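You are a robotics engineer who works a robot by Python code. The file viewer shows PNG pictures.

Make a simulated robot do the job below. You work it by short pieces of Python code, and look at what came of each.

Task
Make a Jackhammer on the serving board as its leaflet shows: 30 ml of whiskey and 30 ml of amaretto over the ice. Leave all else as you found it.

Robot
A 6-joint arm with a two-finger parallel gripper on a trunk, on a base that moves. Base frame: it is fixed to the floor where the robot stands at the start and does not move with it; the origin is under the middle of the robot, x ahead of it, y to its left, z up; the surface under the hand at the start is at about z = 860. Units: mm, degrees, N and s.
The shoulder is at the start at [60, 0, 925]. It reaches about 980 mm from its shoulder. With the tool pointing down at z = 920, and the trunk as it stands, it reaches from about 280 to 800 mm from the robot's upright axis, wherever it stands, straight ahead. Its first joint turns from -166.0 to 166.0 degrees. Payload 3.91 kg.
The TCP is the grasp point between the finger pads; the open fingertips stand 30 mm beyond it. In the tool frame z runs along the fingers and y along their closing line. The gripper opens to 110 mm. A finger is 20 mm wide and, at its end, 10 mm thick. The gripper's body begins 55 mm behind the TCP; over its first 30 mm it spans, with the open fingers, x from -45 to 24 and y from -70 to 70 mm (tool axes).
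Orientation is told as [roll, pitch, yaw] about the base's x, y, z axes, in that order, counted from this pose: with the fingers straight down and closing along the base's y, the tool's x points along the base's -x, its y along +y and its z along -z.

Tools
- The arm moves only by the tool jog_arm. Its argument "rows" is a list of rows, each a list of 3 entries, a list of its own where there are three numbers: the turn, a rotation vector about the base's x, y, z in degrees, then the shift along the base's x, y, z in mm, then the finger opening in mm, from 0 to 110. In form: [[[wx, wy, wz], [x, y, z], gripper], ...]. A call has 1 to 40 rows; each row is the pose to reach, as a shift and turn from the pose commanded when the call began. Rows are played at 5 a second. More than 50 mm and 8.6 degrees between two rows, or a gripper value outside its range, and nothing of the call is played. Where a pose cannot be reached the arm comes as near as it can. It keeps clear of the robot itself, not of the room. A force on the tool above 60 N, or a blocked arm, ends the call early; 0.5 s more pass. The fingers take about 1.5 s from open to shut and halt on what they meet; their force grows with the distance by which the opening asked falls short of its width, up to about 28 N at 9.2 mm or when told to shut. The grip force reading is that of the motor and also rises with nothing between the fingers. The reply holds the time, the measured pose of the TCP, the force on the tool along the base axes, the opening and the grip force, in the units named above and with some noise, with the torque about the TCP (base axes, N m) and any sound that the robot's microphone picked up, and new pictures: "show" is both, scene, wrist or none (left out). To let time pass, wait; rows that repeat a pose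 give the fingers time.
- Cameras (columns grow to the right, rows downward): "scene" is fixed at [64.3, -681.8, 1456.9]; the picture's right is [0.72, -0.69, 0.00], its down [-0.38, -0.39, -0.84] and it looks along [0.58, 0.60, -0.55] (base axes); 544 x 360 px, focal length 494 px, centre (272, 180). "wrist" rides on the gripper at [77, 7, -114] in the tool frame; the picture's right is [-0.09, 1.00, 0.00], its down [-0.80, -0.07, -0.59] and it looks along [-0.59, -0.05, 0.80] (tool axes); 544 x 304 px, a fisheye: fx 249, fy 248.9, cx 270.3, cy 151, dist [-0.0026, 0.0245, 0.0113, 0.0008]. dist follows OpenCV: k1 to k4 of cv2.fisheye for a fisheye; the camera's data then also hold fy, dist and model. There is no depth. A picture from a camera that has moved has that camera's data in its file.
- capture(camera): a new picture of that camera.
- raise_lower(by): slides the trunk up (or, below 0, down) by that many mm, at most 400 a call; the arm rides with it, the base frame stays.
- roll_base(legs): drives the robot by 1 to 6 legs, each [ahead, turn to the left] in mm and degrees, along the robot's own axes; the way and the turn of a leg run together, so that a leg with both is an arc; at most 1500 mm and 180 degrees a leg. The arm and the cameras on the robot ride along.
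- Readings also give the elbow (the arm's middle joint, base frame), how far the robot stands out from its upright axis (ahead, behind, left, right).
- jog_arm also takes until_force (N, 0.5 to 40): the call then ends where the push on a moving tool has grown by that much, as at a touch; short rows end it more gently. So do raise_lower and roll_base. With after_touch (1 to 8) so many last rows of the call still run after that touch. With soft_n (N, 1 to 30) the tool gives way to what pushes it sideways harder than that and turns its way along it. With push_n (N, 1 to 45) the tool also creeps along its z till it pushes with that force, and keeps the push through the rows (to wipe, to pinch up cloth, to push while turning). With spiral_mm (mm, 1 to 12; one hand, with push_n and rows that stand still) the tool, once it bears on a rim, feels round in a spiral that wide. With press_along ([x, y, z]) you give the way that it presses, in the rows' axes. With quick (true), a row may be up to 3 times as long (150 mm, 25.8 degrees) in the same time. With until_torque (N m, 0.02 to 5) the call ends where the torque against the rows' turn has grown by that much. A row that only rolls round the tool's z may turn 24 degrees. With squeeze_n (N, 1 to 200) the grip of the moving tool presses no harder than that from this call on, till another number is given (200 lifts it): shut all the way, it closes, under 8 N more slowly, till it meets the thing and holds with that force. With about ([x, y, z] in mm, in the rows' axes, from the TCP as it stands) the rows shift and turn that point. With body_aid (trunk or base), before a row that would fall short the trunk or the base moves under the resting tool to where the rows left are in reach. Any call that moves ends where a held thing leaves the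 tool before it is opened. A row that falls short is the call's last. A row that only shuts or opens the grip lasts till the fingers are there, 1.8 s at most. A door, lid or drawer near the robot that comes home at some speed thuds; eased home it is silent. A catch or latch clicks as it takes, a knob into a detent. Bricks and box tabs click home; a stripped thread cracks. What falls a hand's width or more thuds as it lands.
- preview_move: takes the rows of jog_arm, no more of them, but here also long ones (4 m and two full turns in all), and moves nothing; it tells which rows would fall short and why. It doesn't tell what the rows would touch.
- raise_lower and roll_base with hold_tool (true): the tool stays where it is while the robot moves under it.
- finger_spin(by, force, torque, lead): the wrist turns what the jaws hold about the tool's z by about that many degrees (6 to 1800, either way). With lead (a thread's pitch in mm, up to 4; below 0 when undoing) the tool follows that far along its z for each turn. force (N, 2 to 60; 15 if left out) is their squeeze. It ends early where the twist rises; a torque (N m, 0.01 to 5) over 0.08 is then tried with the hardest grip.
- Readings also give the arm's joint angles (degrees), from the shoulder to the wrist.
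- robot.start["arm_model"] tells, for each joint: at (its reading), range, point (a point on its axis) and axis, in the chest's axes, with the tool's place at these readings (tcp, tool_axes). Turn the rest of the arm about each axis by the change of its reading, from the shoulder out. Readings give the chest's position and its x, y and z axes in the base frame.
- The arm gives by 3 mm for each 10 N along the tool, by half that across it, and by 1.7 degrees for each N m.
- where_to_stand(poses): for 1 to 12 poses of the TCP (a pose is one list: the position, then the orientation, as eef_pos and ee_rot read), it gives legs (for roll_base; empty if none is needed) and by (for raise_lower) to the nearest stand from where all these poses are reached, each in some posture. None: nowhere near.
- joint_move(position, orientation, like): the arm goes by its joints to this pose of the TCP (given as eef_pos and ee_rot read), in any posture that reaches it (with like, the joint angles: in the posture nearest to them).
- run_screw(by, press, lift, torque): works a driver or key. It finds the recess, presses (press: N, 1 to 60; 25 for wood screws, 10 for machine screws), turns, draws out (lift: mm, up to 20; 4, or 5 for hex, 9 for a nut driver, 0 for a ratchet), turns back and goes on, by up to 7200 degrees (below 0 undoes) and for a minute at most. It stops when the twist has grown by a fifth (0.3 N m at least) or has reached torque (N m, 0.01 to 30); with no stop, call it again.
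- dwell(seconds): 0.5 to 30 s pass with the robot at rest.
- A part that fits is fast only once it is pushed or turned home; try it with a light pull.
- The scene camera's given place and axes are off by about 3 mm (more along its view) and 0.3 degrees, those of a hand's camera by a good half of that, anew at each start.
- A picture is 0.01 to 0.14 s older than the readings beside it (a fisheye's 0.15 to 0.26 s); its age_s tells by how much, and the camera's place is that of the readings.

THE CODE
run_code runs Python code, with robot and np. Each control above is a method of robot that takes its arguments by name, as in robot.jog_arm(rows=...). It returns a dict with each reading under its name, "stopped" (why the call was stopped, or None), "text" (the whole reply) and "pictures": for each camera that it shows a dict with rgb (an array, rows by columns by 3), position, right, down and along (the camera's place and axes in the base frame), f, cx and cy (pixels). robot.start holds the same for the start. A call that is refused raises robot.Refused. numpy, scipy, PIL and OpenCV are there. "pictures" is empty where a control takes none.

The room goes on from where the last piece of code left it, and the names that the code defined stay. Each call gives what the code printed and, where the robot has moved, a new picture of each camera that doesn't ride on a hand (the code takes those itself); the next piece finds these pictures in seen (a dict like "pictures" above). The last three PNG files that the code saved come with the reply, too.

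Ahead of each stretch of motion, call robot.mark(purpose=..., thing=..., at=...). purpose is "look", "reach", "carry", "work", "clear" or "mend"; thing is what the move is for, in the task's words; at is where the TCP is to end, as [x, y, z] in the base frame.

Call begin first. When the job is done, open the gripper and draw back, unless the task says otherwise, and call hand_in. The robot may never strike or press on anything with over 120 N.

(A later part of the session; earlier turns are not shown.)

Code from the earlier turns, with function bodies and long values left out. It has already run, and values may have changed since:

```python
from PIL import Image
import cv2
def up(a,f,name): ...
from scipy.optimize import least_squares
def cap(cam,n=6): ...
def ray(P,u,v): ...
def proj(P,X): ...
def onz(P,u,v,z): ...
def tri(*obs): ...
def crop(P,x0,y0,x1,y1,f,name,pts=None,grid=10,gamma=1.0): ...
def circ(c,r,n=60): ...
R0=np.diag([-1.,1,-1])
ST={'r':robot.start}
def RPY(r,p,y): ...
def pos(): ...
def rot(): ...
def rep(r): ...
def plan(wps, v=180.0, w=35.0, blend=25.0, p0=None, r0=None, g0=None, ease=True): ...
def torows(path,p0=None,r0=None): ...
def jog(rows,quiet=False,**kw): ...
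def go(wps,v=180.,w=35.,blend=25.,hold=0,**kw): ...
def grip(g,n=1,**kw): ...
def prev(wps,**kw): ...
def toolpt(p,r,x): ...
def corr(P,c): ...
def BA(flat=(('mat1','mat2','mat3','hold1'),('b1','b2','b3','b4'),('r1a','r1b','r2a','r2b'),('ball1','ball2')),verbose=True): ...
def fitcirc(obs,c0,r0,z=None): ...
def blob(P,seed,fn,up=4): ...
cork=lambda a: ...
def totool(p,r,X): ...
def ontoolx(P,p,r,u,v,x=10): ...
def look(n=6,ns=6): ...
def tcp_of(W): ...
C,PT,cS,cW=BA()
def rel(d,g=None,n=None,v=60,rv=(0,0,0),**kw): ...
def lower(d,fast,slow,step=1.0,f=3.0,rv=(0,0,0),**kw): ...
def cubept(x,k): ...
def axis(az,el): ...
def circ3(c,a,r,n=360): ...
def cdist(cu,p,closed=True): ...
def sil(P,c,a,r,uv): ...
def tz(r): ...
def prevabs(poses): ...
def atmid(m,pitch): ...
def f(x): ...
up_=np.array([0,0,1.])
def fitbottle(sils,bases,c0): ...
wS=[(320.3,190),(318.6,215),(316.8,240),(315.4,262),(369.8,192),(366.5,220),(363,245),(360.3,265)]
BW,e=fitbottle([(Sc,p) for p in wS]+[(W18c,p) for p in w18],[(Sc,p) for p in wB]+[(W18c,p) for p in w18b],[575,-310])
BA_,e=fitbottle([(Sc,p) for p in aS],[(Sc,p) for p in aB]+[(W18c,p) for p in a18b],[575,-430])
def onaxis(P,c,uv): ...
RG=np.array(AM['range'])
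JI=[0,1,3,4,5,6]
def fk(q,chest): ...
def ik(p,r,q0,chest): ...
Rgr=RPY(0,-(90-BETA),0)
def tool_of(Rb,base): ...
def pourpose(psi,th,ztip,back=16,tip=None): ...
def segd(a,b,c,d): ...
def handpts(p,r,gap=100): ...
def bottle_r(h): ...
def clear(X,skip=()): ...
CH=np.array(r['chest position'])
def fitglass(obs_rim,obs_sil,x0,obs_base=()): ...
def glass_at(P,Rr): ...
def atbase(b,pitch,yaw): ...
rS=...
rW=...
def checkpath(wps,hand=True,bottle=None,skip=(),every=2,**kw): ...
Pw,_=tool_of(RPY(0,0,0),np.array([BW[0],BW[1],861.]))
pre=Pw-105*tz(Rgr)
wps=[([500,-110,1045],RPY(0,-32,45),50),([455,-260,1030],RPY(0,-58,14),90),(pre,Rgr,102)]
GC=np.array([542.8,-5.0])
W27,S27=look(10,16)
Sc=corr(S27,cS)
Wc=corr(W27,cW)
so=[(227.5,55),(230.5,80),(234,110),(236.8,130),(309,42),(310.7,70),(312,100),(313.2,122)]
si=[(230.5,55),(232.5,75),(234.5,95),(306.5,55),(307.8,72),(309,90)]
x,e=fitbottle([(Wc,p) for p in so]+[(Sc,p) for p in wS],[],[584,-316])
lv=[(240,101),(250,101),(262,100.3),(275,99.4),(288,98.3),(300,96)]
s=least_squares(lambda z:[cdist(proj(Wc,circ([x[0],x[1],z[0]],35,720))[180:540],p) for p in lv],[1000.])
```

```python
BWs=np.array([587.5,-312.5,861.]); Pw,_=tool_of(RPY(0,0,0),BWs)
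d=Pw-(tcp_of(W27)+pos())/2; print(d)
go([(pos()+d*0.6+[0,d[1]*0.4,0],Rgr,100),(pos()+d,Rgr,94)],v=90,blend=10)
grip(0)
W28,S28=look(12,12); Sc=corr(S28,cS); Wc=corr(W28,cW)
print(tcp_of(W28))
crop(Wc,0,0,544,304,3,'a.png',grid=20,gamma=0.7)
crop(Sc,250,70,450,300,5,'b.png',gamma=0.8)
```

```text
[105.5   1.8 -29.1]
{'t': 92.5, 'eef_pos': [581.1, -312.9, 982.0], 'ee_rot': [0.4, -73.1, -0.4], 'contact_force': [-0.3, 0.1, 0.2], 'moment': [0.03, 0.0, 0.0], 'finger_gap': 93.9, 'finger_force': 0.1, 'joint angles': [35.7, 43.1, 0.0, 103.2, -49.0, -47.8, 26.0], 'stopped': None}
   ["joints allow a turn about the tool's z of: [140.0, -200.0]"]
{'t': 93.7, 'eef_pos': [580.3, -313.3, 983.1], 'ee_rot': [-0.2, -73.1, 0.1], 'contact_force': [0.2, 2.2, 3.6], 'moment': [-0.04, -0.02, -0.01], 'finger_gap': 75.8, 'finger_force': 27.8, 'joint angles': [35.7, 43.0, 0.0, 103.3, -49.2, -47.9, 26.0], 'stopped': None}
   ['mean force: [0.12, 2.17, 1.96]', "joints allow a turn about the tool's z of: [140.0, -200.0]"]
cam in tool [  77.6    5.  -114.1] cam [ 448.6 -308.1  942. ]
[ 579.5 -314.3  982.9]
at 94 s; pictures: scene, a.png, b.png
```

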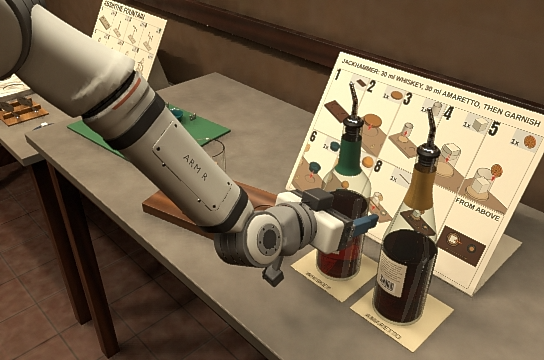

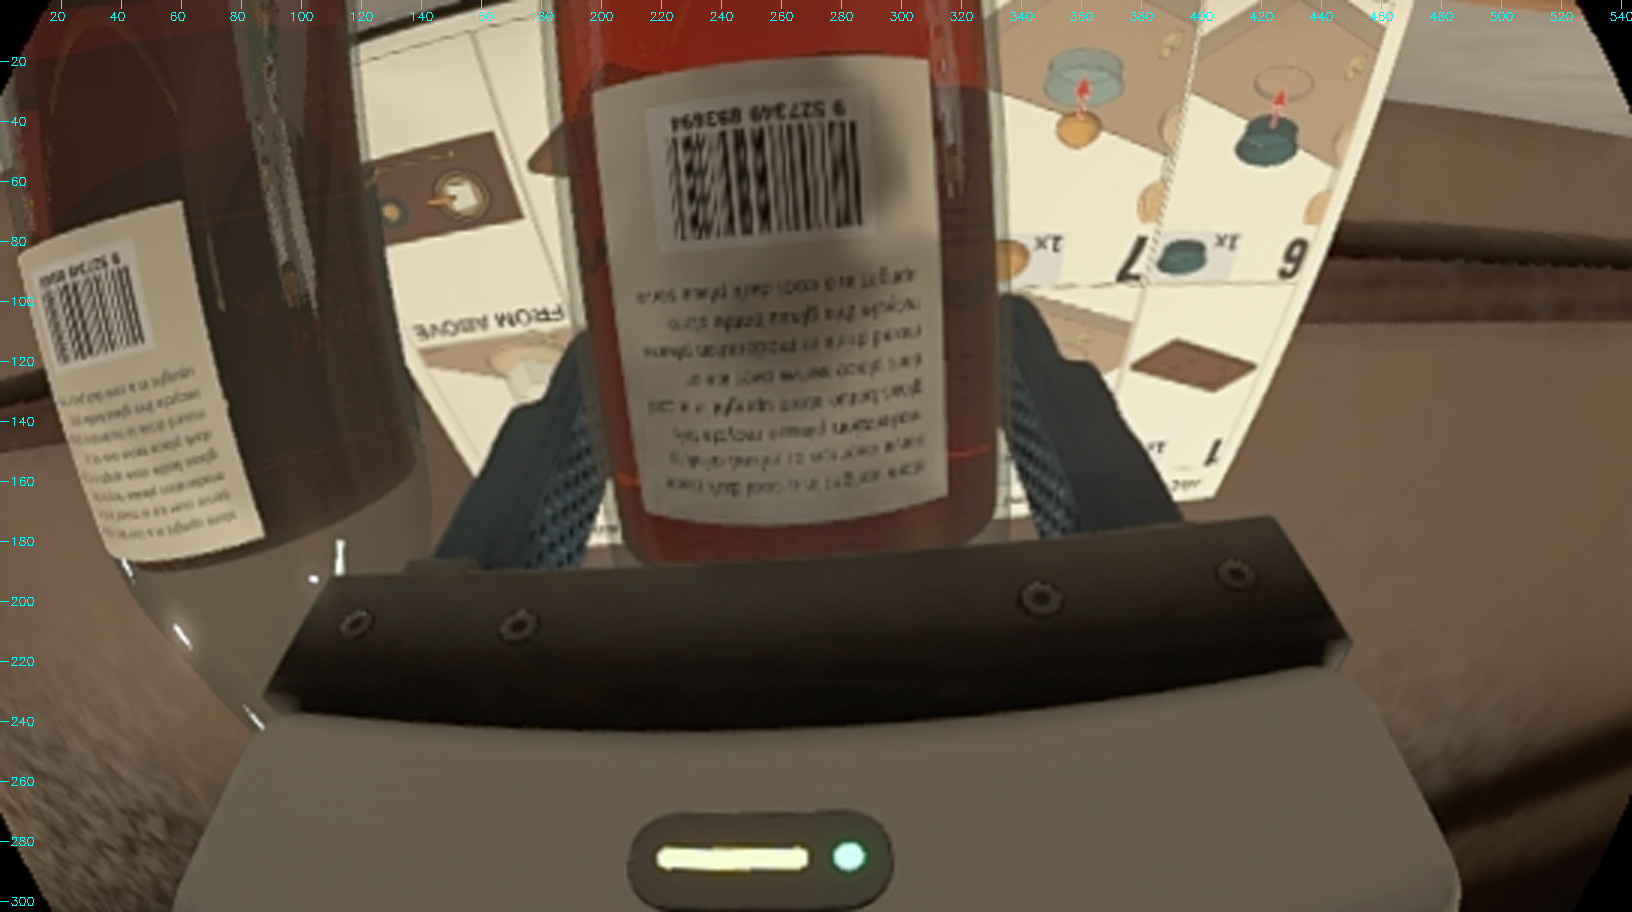

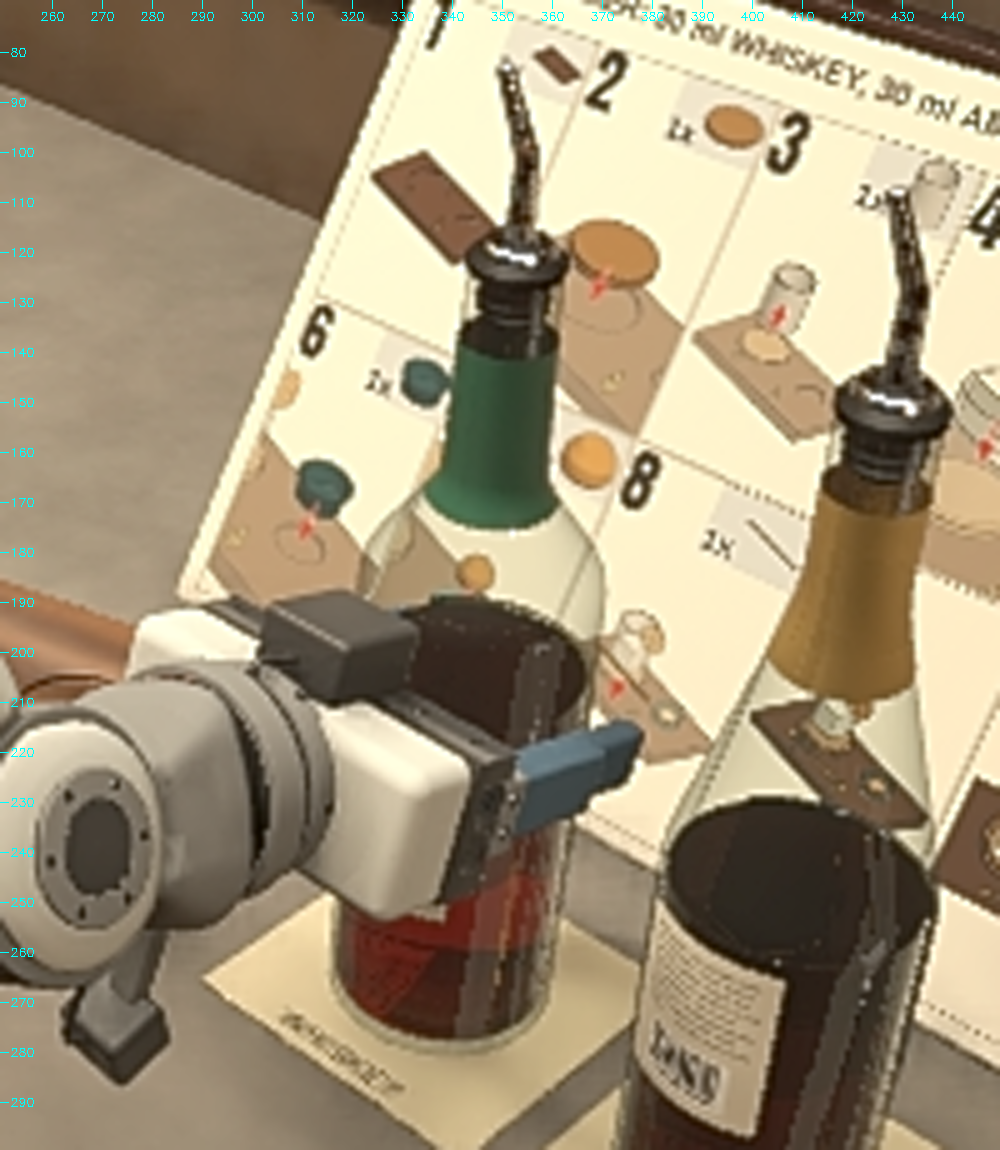

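```python
Pgrip_w=pos().copy(); Rgrip_w=rot()
robot.mark(purpose='carry',thing='whiskey bottle',at=[338,-104,990])
rel([0,0,18],v=35,hold=5)
W29,S29=look(12,12); Sc=corr(S29,cS); Wc=corr(W29,cW)
print(tcp_of(W29))
crop(W28,170,0,360,200,6,'a.png',gamma=0.6)
crop(Wc,170,0,360,200,6,'b.png',gamma=0.6)
crop(Sc,290,55,400,290,6,'c.png',gamma=0.8)
```

```text
{'t': 96.6, 'eef_pos': [579.8, -313.2, 999.2], 'ee_rot': [0.4, -72.9, -0.2], 'contact_force': [-0.4, 0.3, -9.3], 'moment': [-0.02, 0.02, 0.01], 'finger_gap': 75.8, 'finger_force': 28.2, 'joint angles': [35.8, 41.0, 0.0, 103.6, -50.6, -46.7, 28.0], 'stopped': None}
   ['mean force: [-0.15, -0.03, -9.82]', "joints allow a turn about the tool's z of: [140.0, -200.0]"]
cam in tool [  77.7    5.8 -115.2] cam [ 446.8 -307.7  958.8]
[ 577.9 -313.4  999.2]
at 97 s; pictures: scene, a.png, b.png, c.png
```

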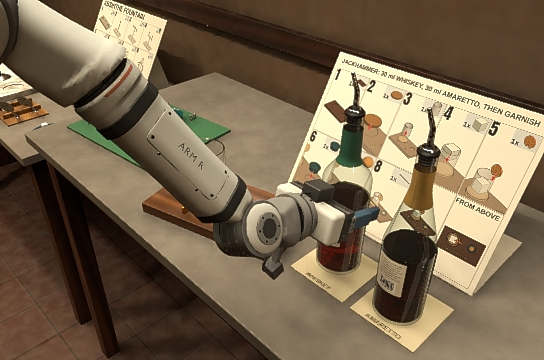

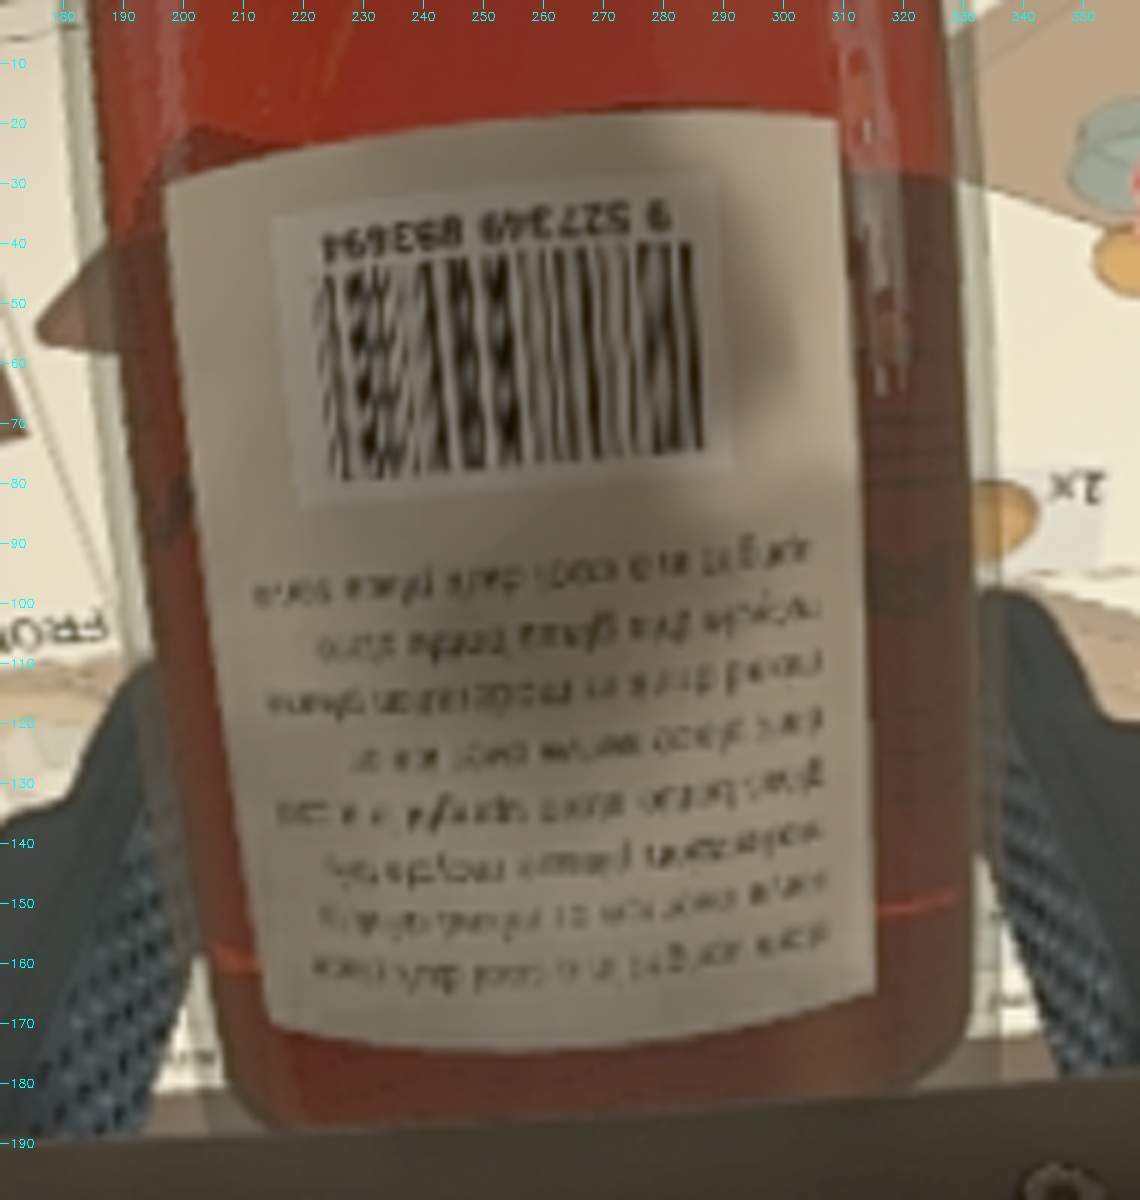

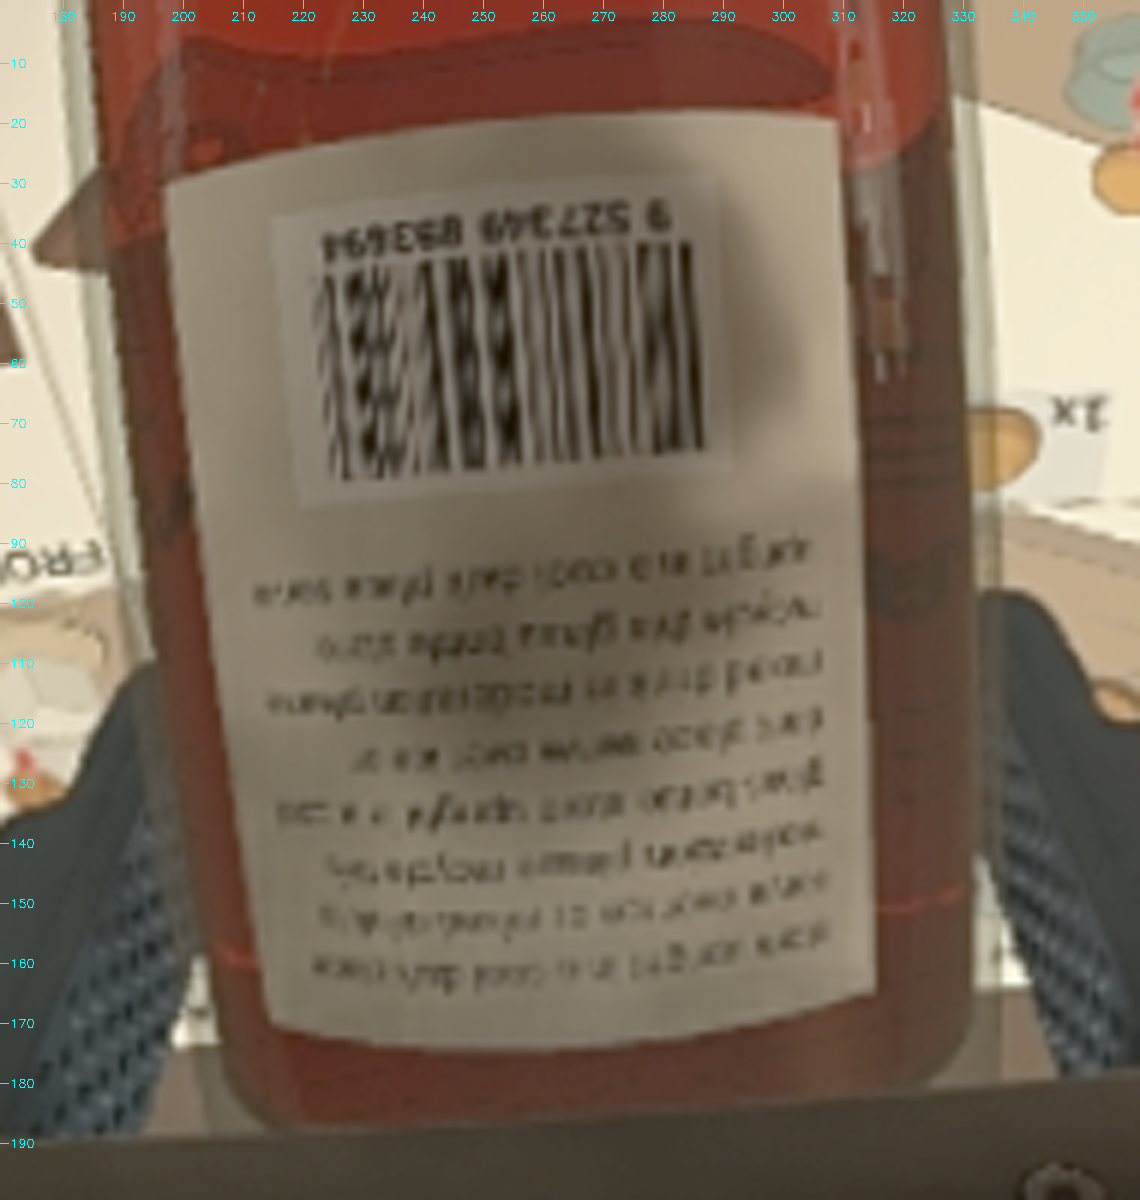

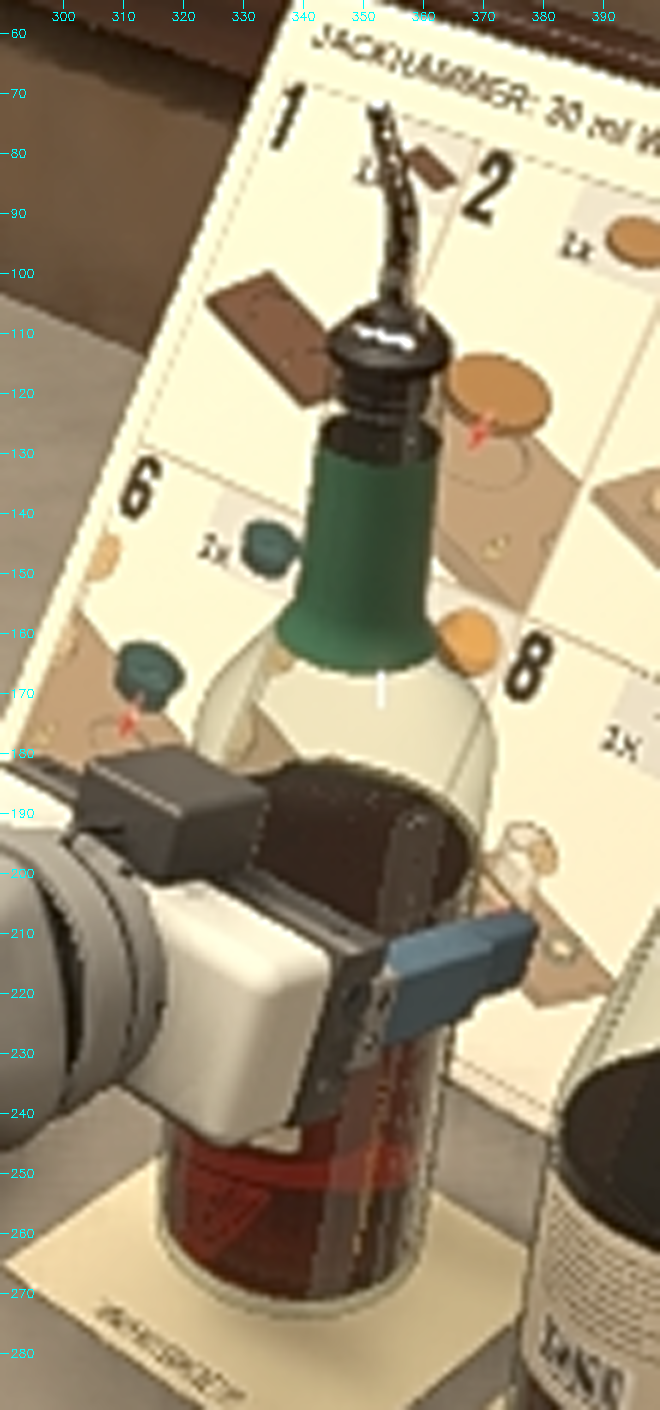

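```python
W28c=corr(W28,cW)
so=[(180,10),(183.2,45),(185.3,68),(189.5,100),(193,125),(331.3,10),(333.8,40),(335.7,70),(336.7,95),(336.7,130)]
s=least_squares(lambda x:[sil(W28c,np.array([x[0],x[1],900]),up_,39.0,p) for p in so],[587,-313]); print(s.x,s.fun)
si=[(184,10),(188,45),(191,70),(195,100),(199.3,130),(326.5,10),(329,40),(330.7,70),(331.7,100),(331.7,135)]
c=np.array([s.x[0],s.x[1],900]); print('inner',[round(sil(W28c,c,up_,0,p)*np.linalg.norm(W28c['position']-c)/249,1) for p in si])
p28=(tcp_of(W28)+W28['p'])/2
HB={'base':totool(p28,W28['r'],np.array([s.x[0],s.x[1],861.])),'R':W28['r'],'tip':np.array([0,10.3,335.])}
print(HB['base'])
def tool_of(Rb,base):
    r=Rb*HB['R']; return base-r.as_matrix()@R0@HB['base'],r
def bottle_of(p,r): return r*HB['R'].inv(), toolpt(p,r,HB['base'])
def tip_of(p,r): Rb,b=bottle_of(p,r); return b+Rb.apply(HB['tip'])
def bottlepts(p,r):
    Rb,b=bottle_of(p,r); L=np.vstack([circ([0,0,h],bottle_r(h) if h<293 else 4,16) for h in (0,40,80,120,165,200,240,285,312)]+[HB['tip'][None]]); return b+Rb.apply(L)
def atG(g,psi,th):
    Rb=RPY(0,0,psi)*RPY(-th,0,0); return tool_of(Rb,np.array(g,float)-Rb.apply([0,0,119]))
PSI=-62.
def ztip(th): return float(np.interp(th,[60,72,86],[1050,1014,998]))
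def atT(th,back=16,dz=0,off=(0,0)):
    Rb=RPY(0,0,PSI)*RPY(-th,0,0); d=RPY(0,0,PSI).apply([0,1,0]); T=np.array([GC[0]+off[0],GC[1]+off[1],ztip(th)+dz])-back*d
    return tool_of(Rb,T-Rb.apply(HB['tip']))
print('tip predicted in scene',proj(Sc,tip_of((tcp_of(W29)+W29['p'])/2,W29['r'])),'seen (352.5,72.5)')
wps=[atG([565,-300,1032],-2,0),atG([455,-195,1032],-33,12),atG([368,-115,1005],-58,48),atT(72)]
qs=checkpath(wps,bottle=bottlepts,skip=('w',),v=120,w=28,blend=30)
for pp,rr,g in plan(wps,v=120,w=28,blend=30)[::2]:
    X=bottlepts(pp,rr); print(pp,tip_of(pp,rr),X[X[:,0]>375][:,2].min())
print(atT(72)[0],atT(100)[0])
```

```text
[ 584.8 -313.3] [-0.4 -0.4  0.1  0.2  0.5  0.   0.1  0.2  0.2 -0.5]
inner [np.float64(36.8), np.float64(36.4), np.float64(36.3), np.float64(36.3), np.float64(36.5), np.float64(36.6), np.float64(36.6), np.float64(36.6), np.float64(36.4), np.float64(36.0)]
[115.3   0.6  40.1]
tip predicted in scene [349.2  70.3] seen (352.5,72.5)
23 rows; limit flag 0.0 {'a': 35, 'glass': 90, 'z': 901, 'leaf': 138, 'b_a': 51, 'b_glass': 23, 'b_z': 882, 'b_leaf': 71} 
 qmin [-15.1  21.1   0.  104.2 -50.2 -85.3 -78.8] qmax [ 35.7  40.9   0.  138.2  93.7 -43.5  27.9] step [ 4.4  3.4  0.   5.4 12.2  3.5  9.1]
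[ 577.2 -311.5 1003.9] [ 582.7 -301.3 1216.9] 881.7475185065528
[ 557.2 -296.9 1032.3] [ 563.2 -284.7 1245.2] 909.9879554163026
[ 524.9 -265.5 1035. ] [ 537.4 -242.5 1246.7] 910.5841602707969
[ 491.8 -232.7 1035. ] [ 513.  -199.5 1244.7] 908.846453941238
[ 459.  -200.2 1034.9] [ 490.7 -158.3 1241.6] 907.5048605996675
[ 434.9 -176.5 1029.8] [ 490.4 -119.6 1227.7] 901.461497058971
[ 414.  -156.  1022.9] [ 497.7  -85.3 1205.9] 896.4393451914835
[ 393.1 -135.4 1016. ] [ 504.3  -55.8 1179.7] 926.5621078569374
[ 372.4 -115.2 1008.8] [ 509.4  -31.6 1149.3] 953.163541714975
[ 359.5 -108.2  990.9] [ 519.4  -19.5 1100.8] 956.9847010623208
[ 349.4 -106.   969.1] [ 527.1  -13.8 1043. ] 949.6722702247054
[ 344.6 -104.9  958.5] [ 528.7  -12.5 1014. ] 934.1717889385882
[ 344.6 -104.9  958.5] [ 342.8 -105.8 1045.6]
at 97 s; pictures: none, as the robot has not moved
```

```python
wps=[atG([565,-300,1034],-2,0),atG([455,-195,1036],-33,12),atG([368,-115,1008],-58,48),atT(72)]
go(wps,v=120,w=28,blend=30,hold=3)
W30,S30=look(8,20); Sc=corr(S30,cS); Wc=corr(W30,cW)
p=(tcp_of(W30)+W30['p'])/2; print(tip_of(p,W30['r']),proj(Sc,tip_of(p,W30['r'])))
crop(Sc,100,100,260,260,8,'a.png',gamma=0.8,pts=[tip_of(p,W30['r'])])
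crop(Wc,0,0,544,304,3,'b.png',grid=20,gamma=0.7)
```

```text
{'t': 101.8, 'eef_pos': [346.3, -105.2, 960.8], 'ee_rot': [-84.9, -17.4, 10.2], 'contact_force': [0.3, -0.7, -9.5], 'moment': [0.16, -0.22, 0.0], 'finger_gap': 75.8, 'finger_force': 27.9, 'joint angles': [-14.9, 40.6, 0.0, 132.9, 93.7, -85.5, -78.9], 'stopped': None}
   ['mean force: [-0.03, -0.48, -9.71]', "joints allow a turn about the tool's z of: [250.0, -90.0]"]
cam in tool [  77.6    9.2 -113.5] cam [253.   -6.3 938.5]
[ 530.6  -12.9 1015.4] [199.  137.2]
at 102 s; pictures: scene, a.png, b.png
```

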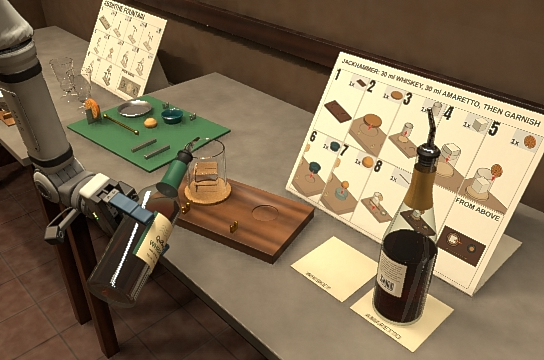

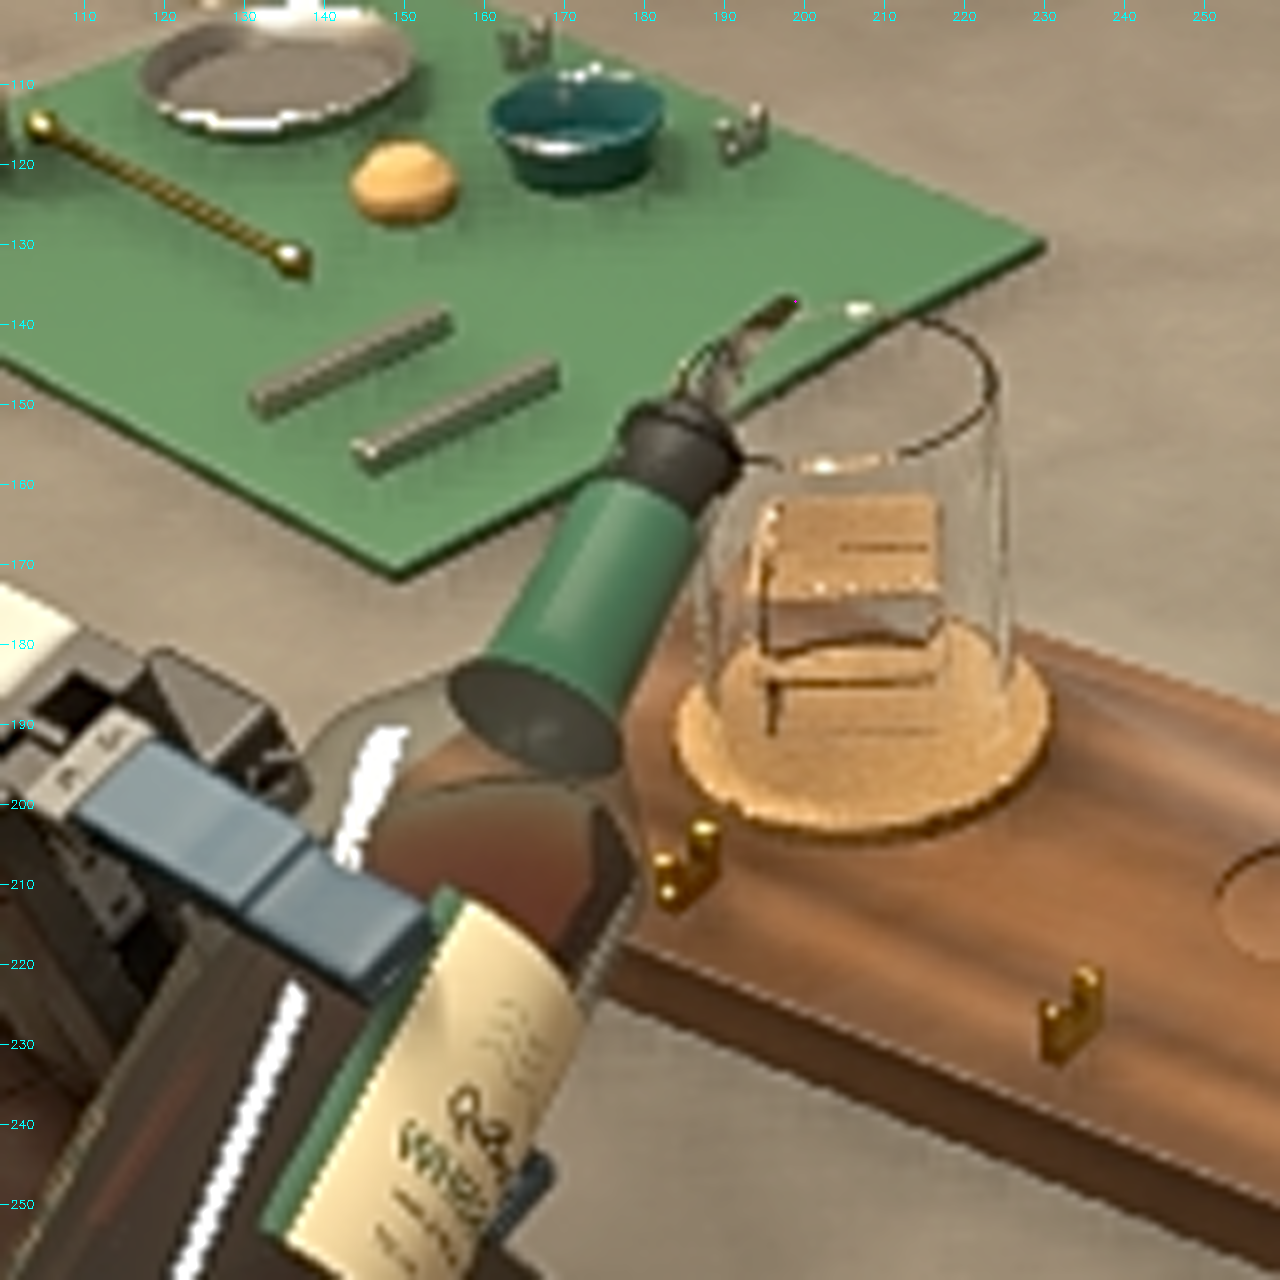

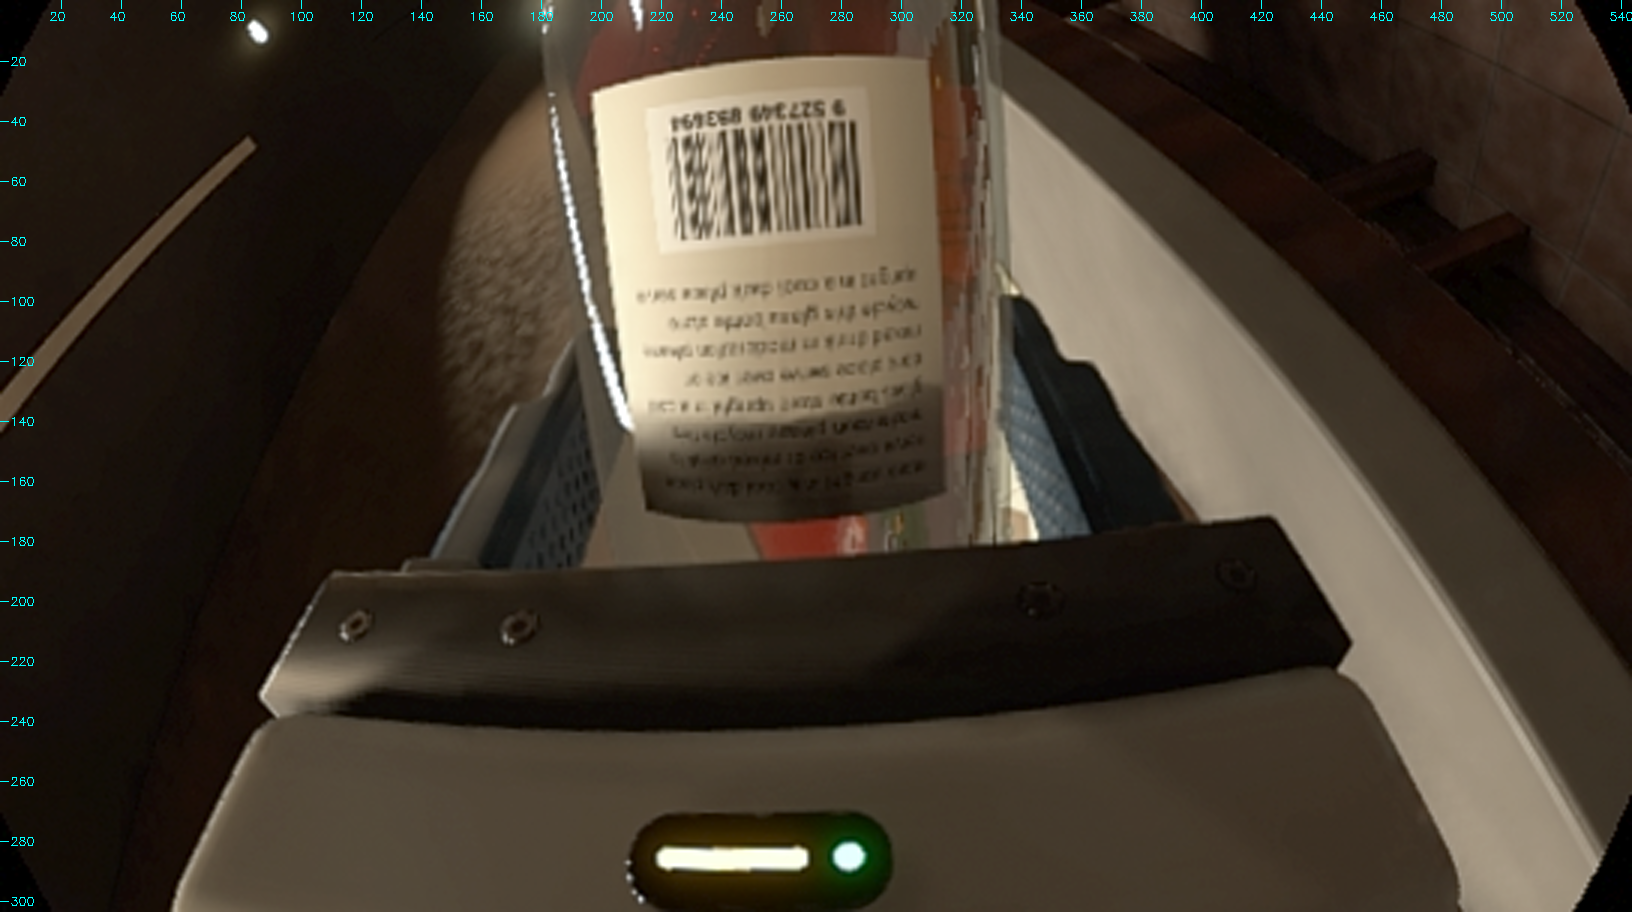

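```python
import time
SREF=S30
def tiltrows(ths,p0,r0): return torows([(*atT(t),0.) for t in ths],p0,r0)
P0,R0_=(tcp_of(W30)+W30['p'])/2,W30['r']      # reference for the commanded pose
CMD={'p':P0,'r':R0_,'th':72.}
def tilt(ths,**kw):
    rows=tiltrows(ths,CMD['p'],CMD['r']); r=jog(rows,quiet=True,**kw); CMD['p'],CMD['r']=atT(ths[-1]); CMD['th']=ths[-1]
    Rb,_=bottle_of(pos(),rot()); print('t',r['t'],'tilt %.1f'%np.degrees(np.arccos(Rb.apply([0,0,1])[2])),'tip',tip_of(pos(),rot()),r['contact_force'],r['stopped'],[l for l in r['text'].split('\n') if 'sound' in l or 'mean' in l or 'reach' in l or 'hear' in l]); return r
robot.mark(purpose='work',thing='whiskey',at=atT(93)[0].round().tolist())
try:
    ra=tilt([74,78,82,86,89.5,92,93],show='scene')
finally:
    rb=tilt([88,82,78,77])
F1=ra['pictures']['scene']
S31=cap('scene',20)
crop(F1,150,110,250,215,10,'a.png',gamma=0.8)
crop(S31,150,110,250,215,10,'b.png',gamma=0.8)
```

```text
t 103.9 tilt 93.2 tip [526.  -12.9 997. ] [-0.2, 0.8, -10.2] None []
t 105.2 tilt 77.0 tip [ 527.1  -12.6 1008.5] [-0.3, -0.9, -9.9] None []
at 106 s; pictures: scene, a.png, b.png
```

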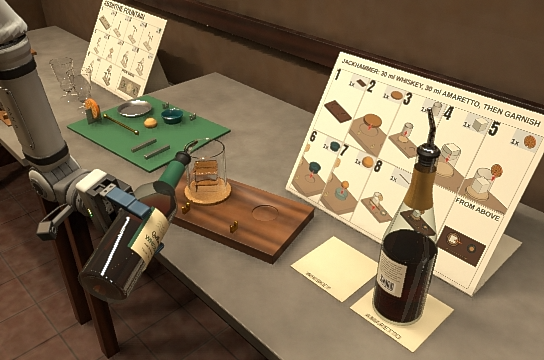

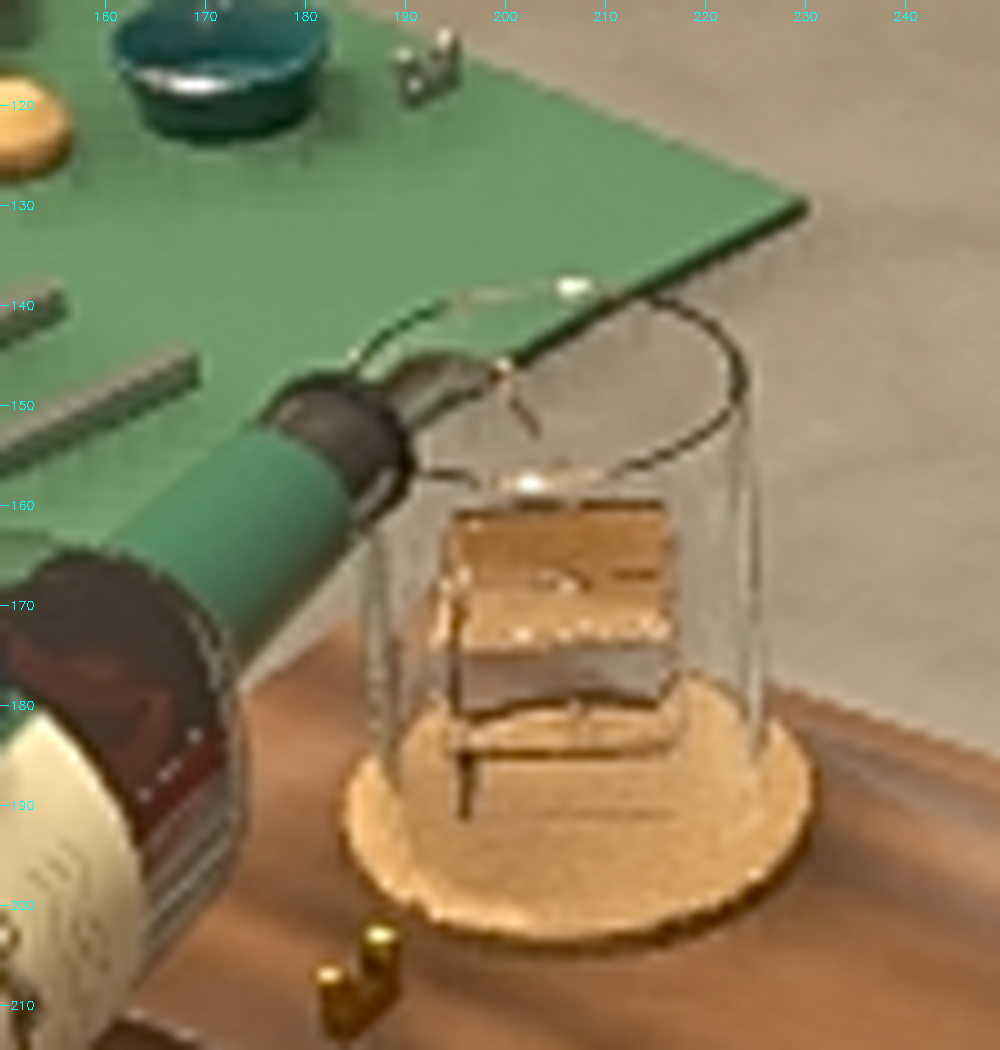

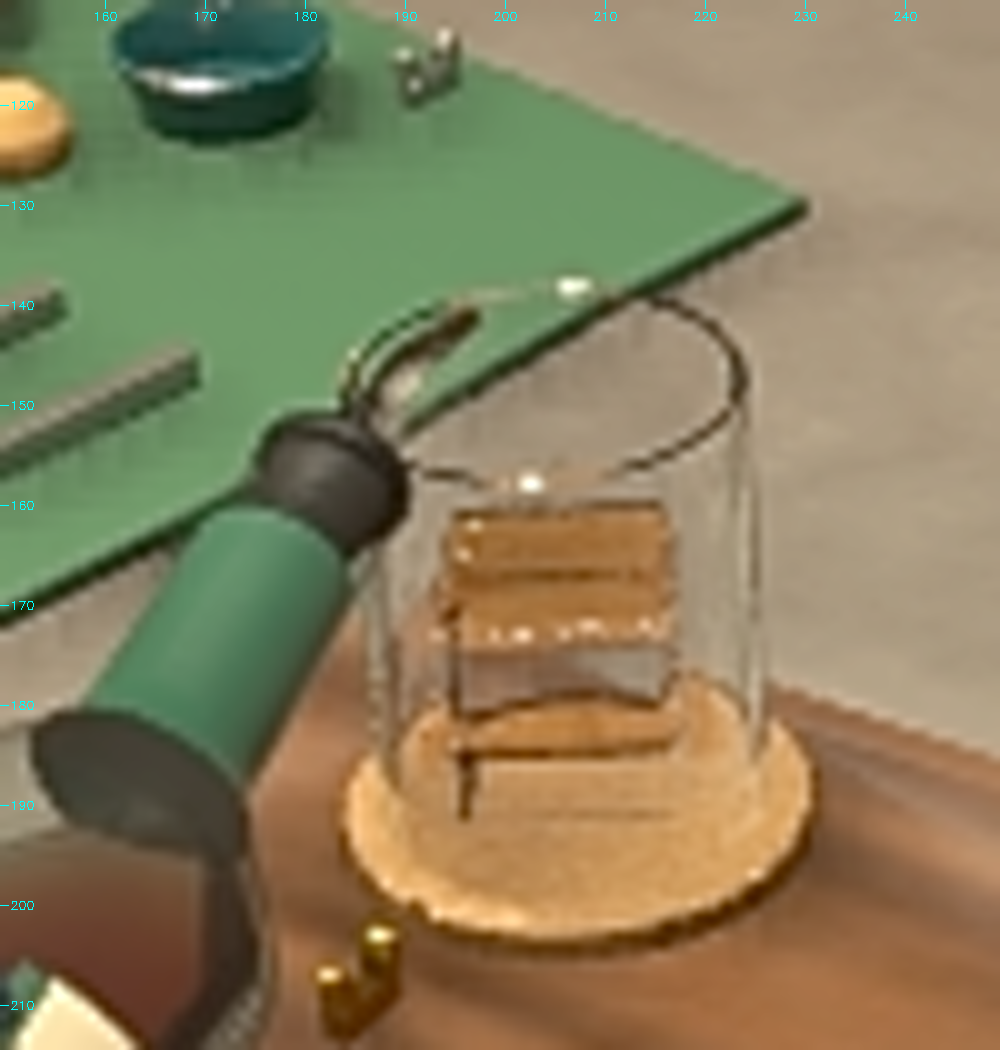

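```python
def side(Ps,box,f,name,gamma=0.8):
    x0,y0,x1,y1=box; L=[]
    for P in Ps:
        a=P['rgb'][y0:y1,x0:x1] if isinstance(P,dict) else P[y0:y1,x0:x1]
        a=(255*(a/255.)**gamma).astype(np.uint8); a=cv2.resize(a,None,fx=f,fy=f,interpolation=cv2.INTER_CUBIC).copy()
        for v in range((y0//5+1)*5,y1,5):
            Y=int((v-y0+.5)*f); cv2.line(a,(0,Y),(8,Y),(0,255,255),1); cv2.putText(a,str(v),(10,Y+4),0,0.4,(0,255,255),1)
        for u in range((x0//10+1)*10,x1,10):
            X=int((u-x0+.5)*f); cv2.line(a,(X,0),(X,8),(0,255,255),1); cv2.putText(a,str(u),(X-12,20),0,0.4,(0,255,255),1)
        L.append(a)
    Image.fromarray(np.hstack(L)).save(name)
S31=cap('scene',24)
df=np.clip(128+3*(S31['rgb'].astype(float)-S30['rgb']),0,255).astype(np.uint8)
side([S30,S31,df],(183,150,233,208),11,'a.png',gamma=1)
W31=cap('wrist',12)
side([W30,W31],(170,0,350,195),4,'b.png',gamma=0.6)
```

```text
at 107 s; pictures: a.png, b.png
```

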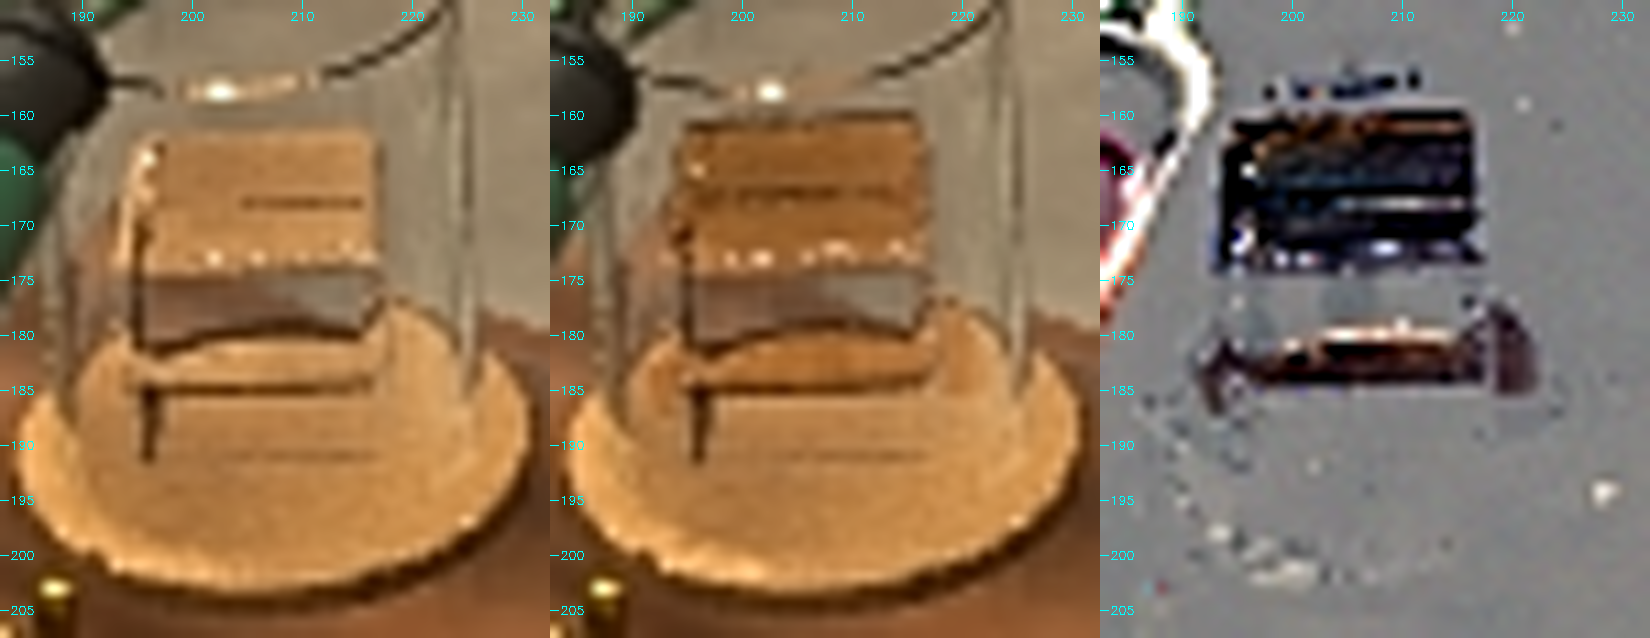

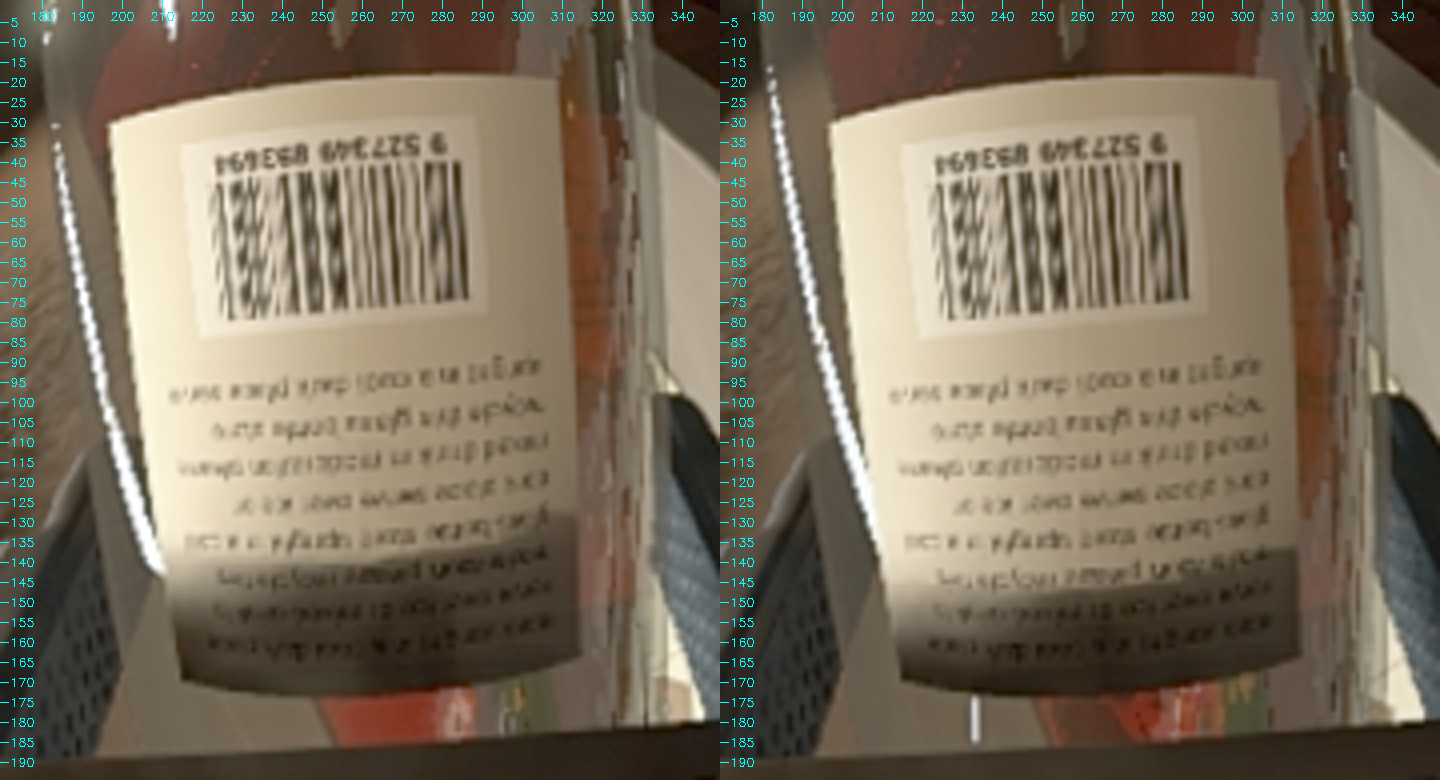

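```python
try:
    ra=tilt([79,82.5,86,89.5,92,93],show='scene')
    rd=robot.dwell(seconds=1.6); print(rd['t'],rd.get('mean force'))
finally:
    rb=tilt([88,82,78,77])
F2=ra['pictures']['scene']
S32a=cap('scene',10); S32=cap('scene',24); W32=cap('wrist',12); W32['r']=rot(); W32['p']=pos()
df=np.clip(128+2*(S32['rgb'].astype(float)-S30['rgb']),0,255).astype(np.uint8)
side([F2,S32,df],(183,140,233,208),11,'a.png',gamma=1)
side([W30,W31,W32],(200,140,320,195),5,'b.png',gamma=0.6)
crop(S32,130,120,290,260,7,'c.png',gamma=0.8)
```

```text
t 108.2 tilt 93.2 tip [528.5 -11.7 996. ] [-0.7, 0.5, -9.6] None []
109.9 [-0.19, 0.01, -9.85]
t 111.0 tilt 77.3 tip [ 526.7  -10.7 1007. ] [0.1, 0.6, -9.3] None []
at 112 s; pictures: scene, a.png, b.png, c.png
```

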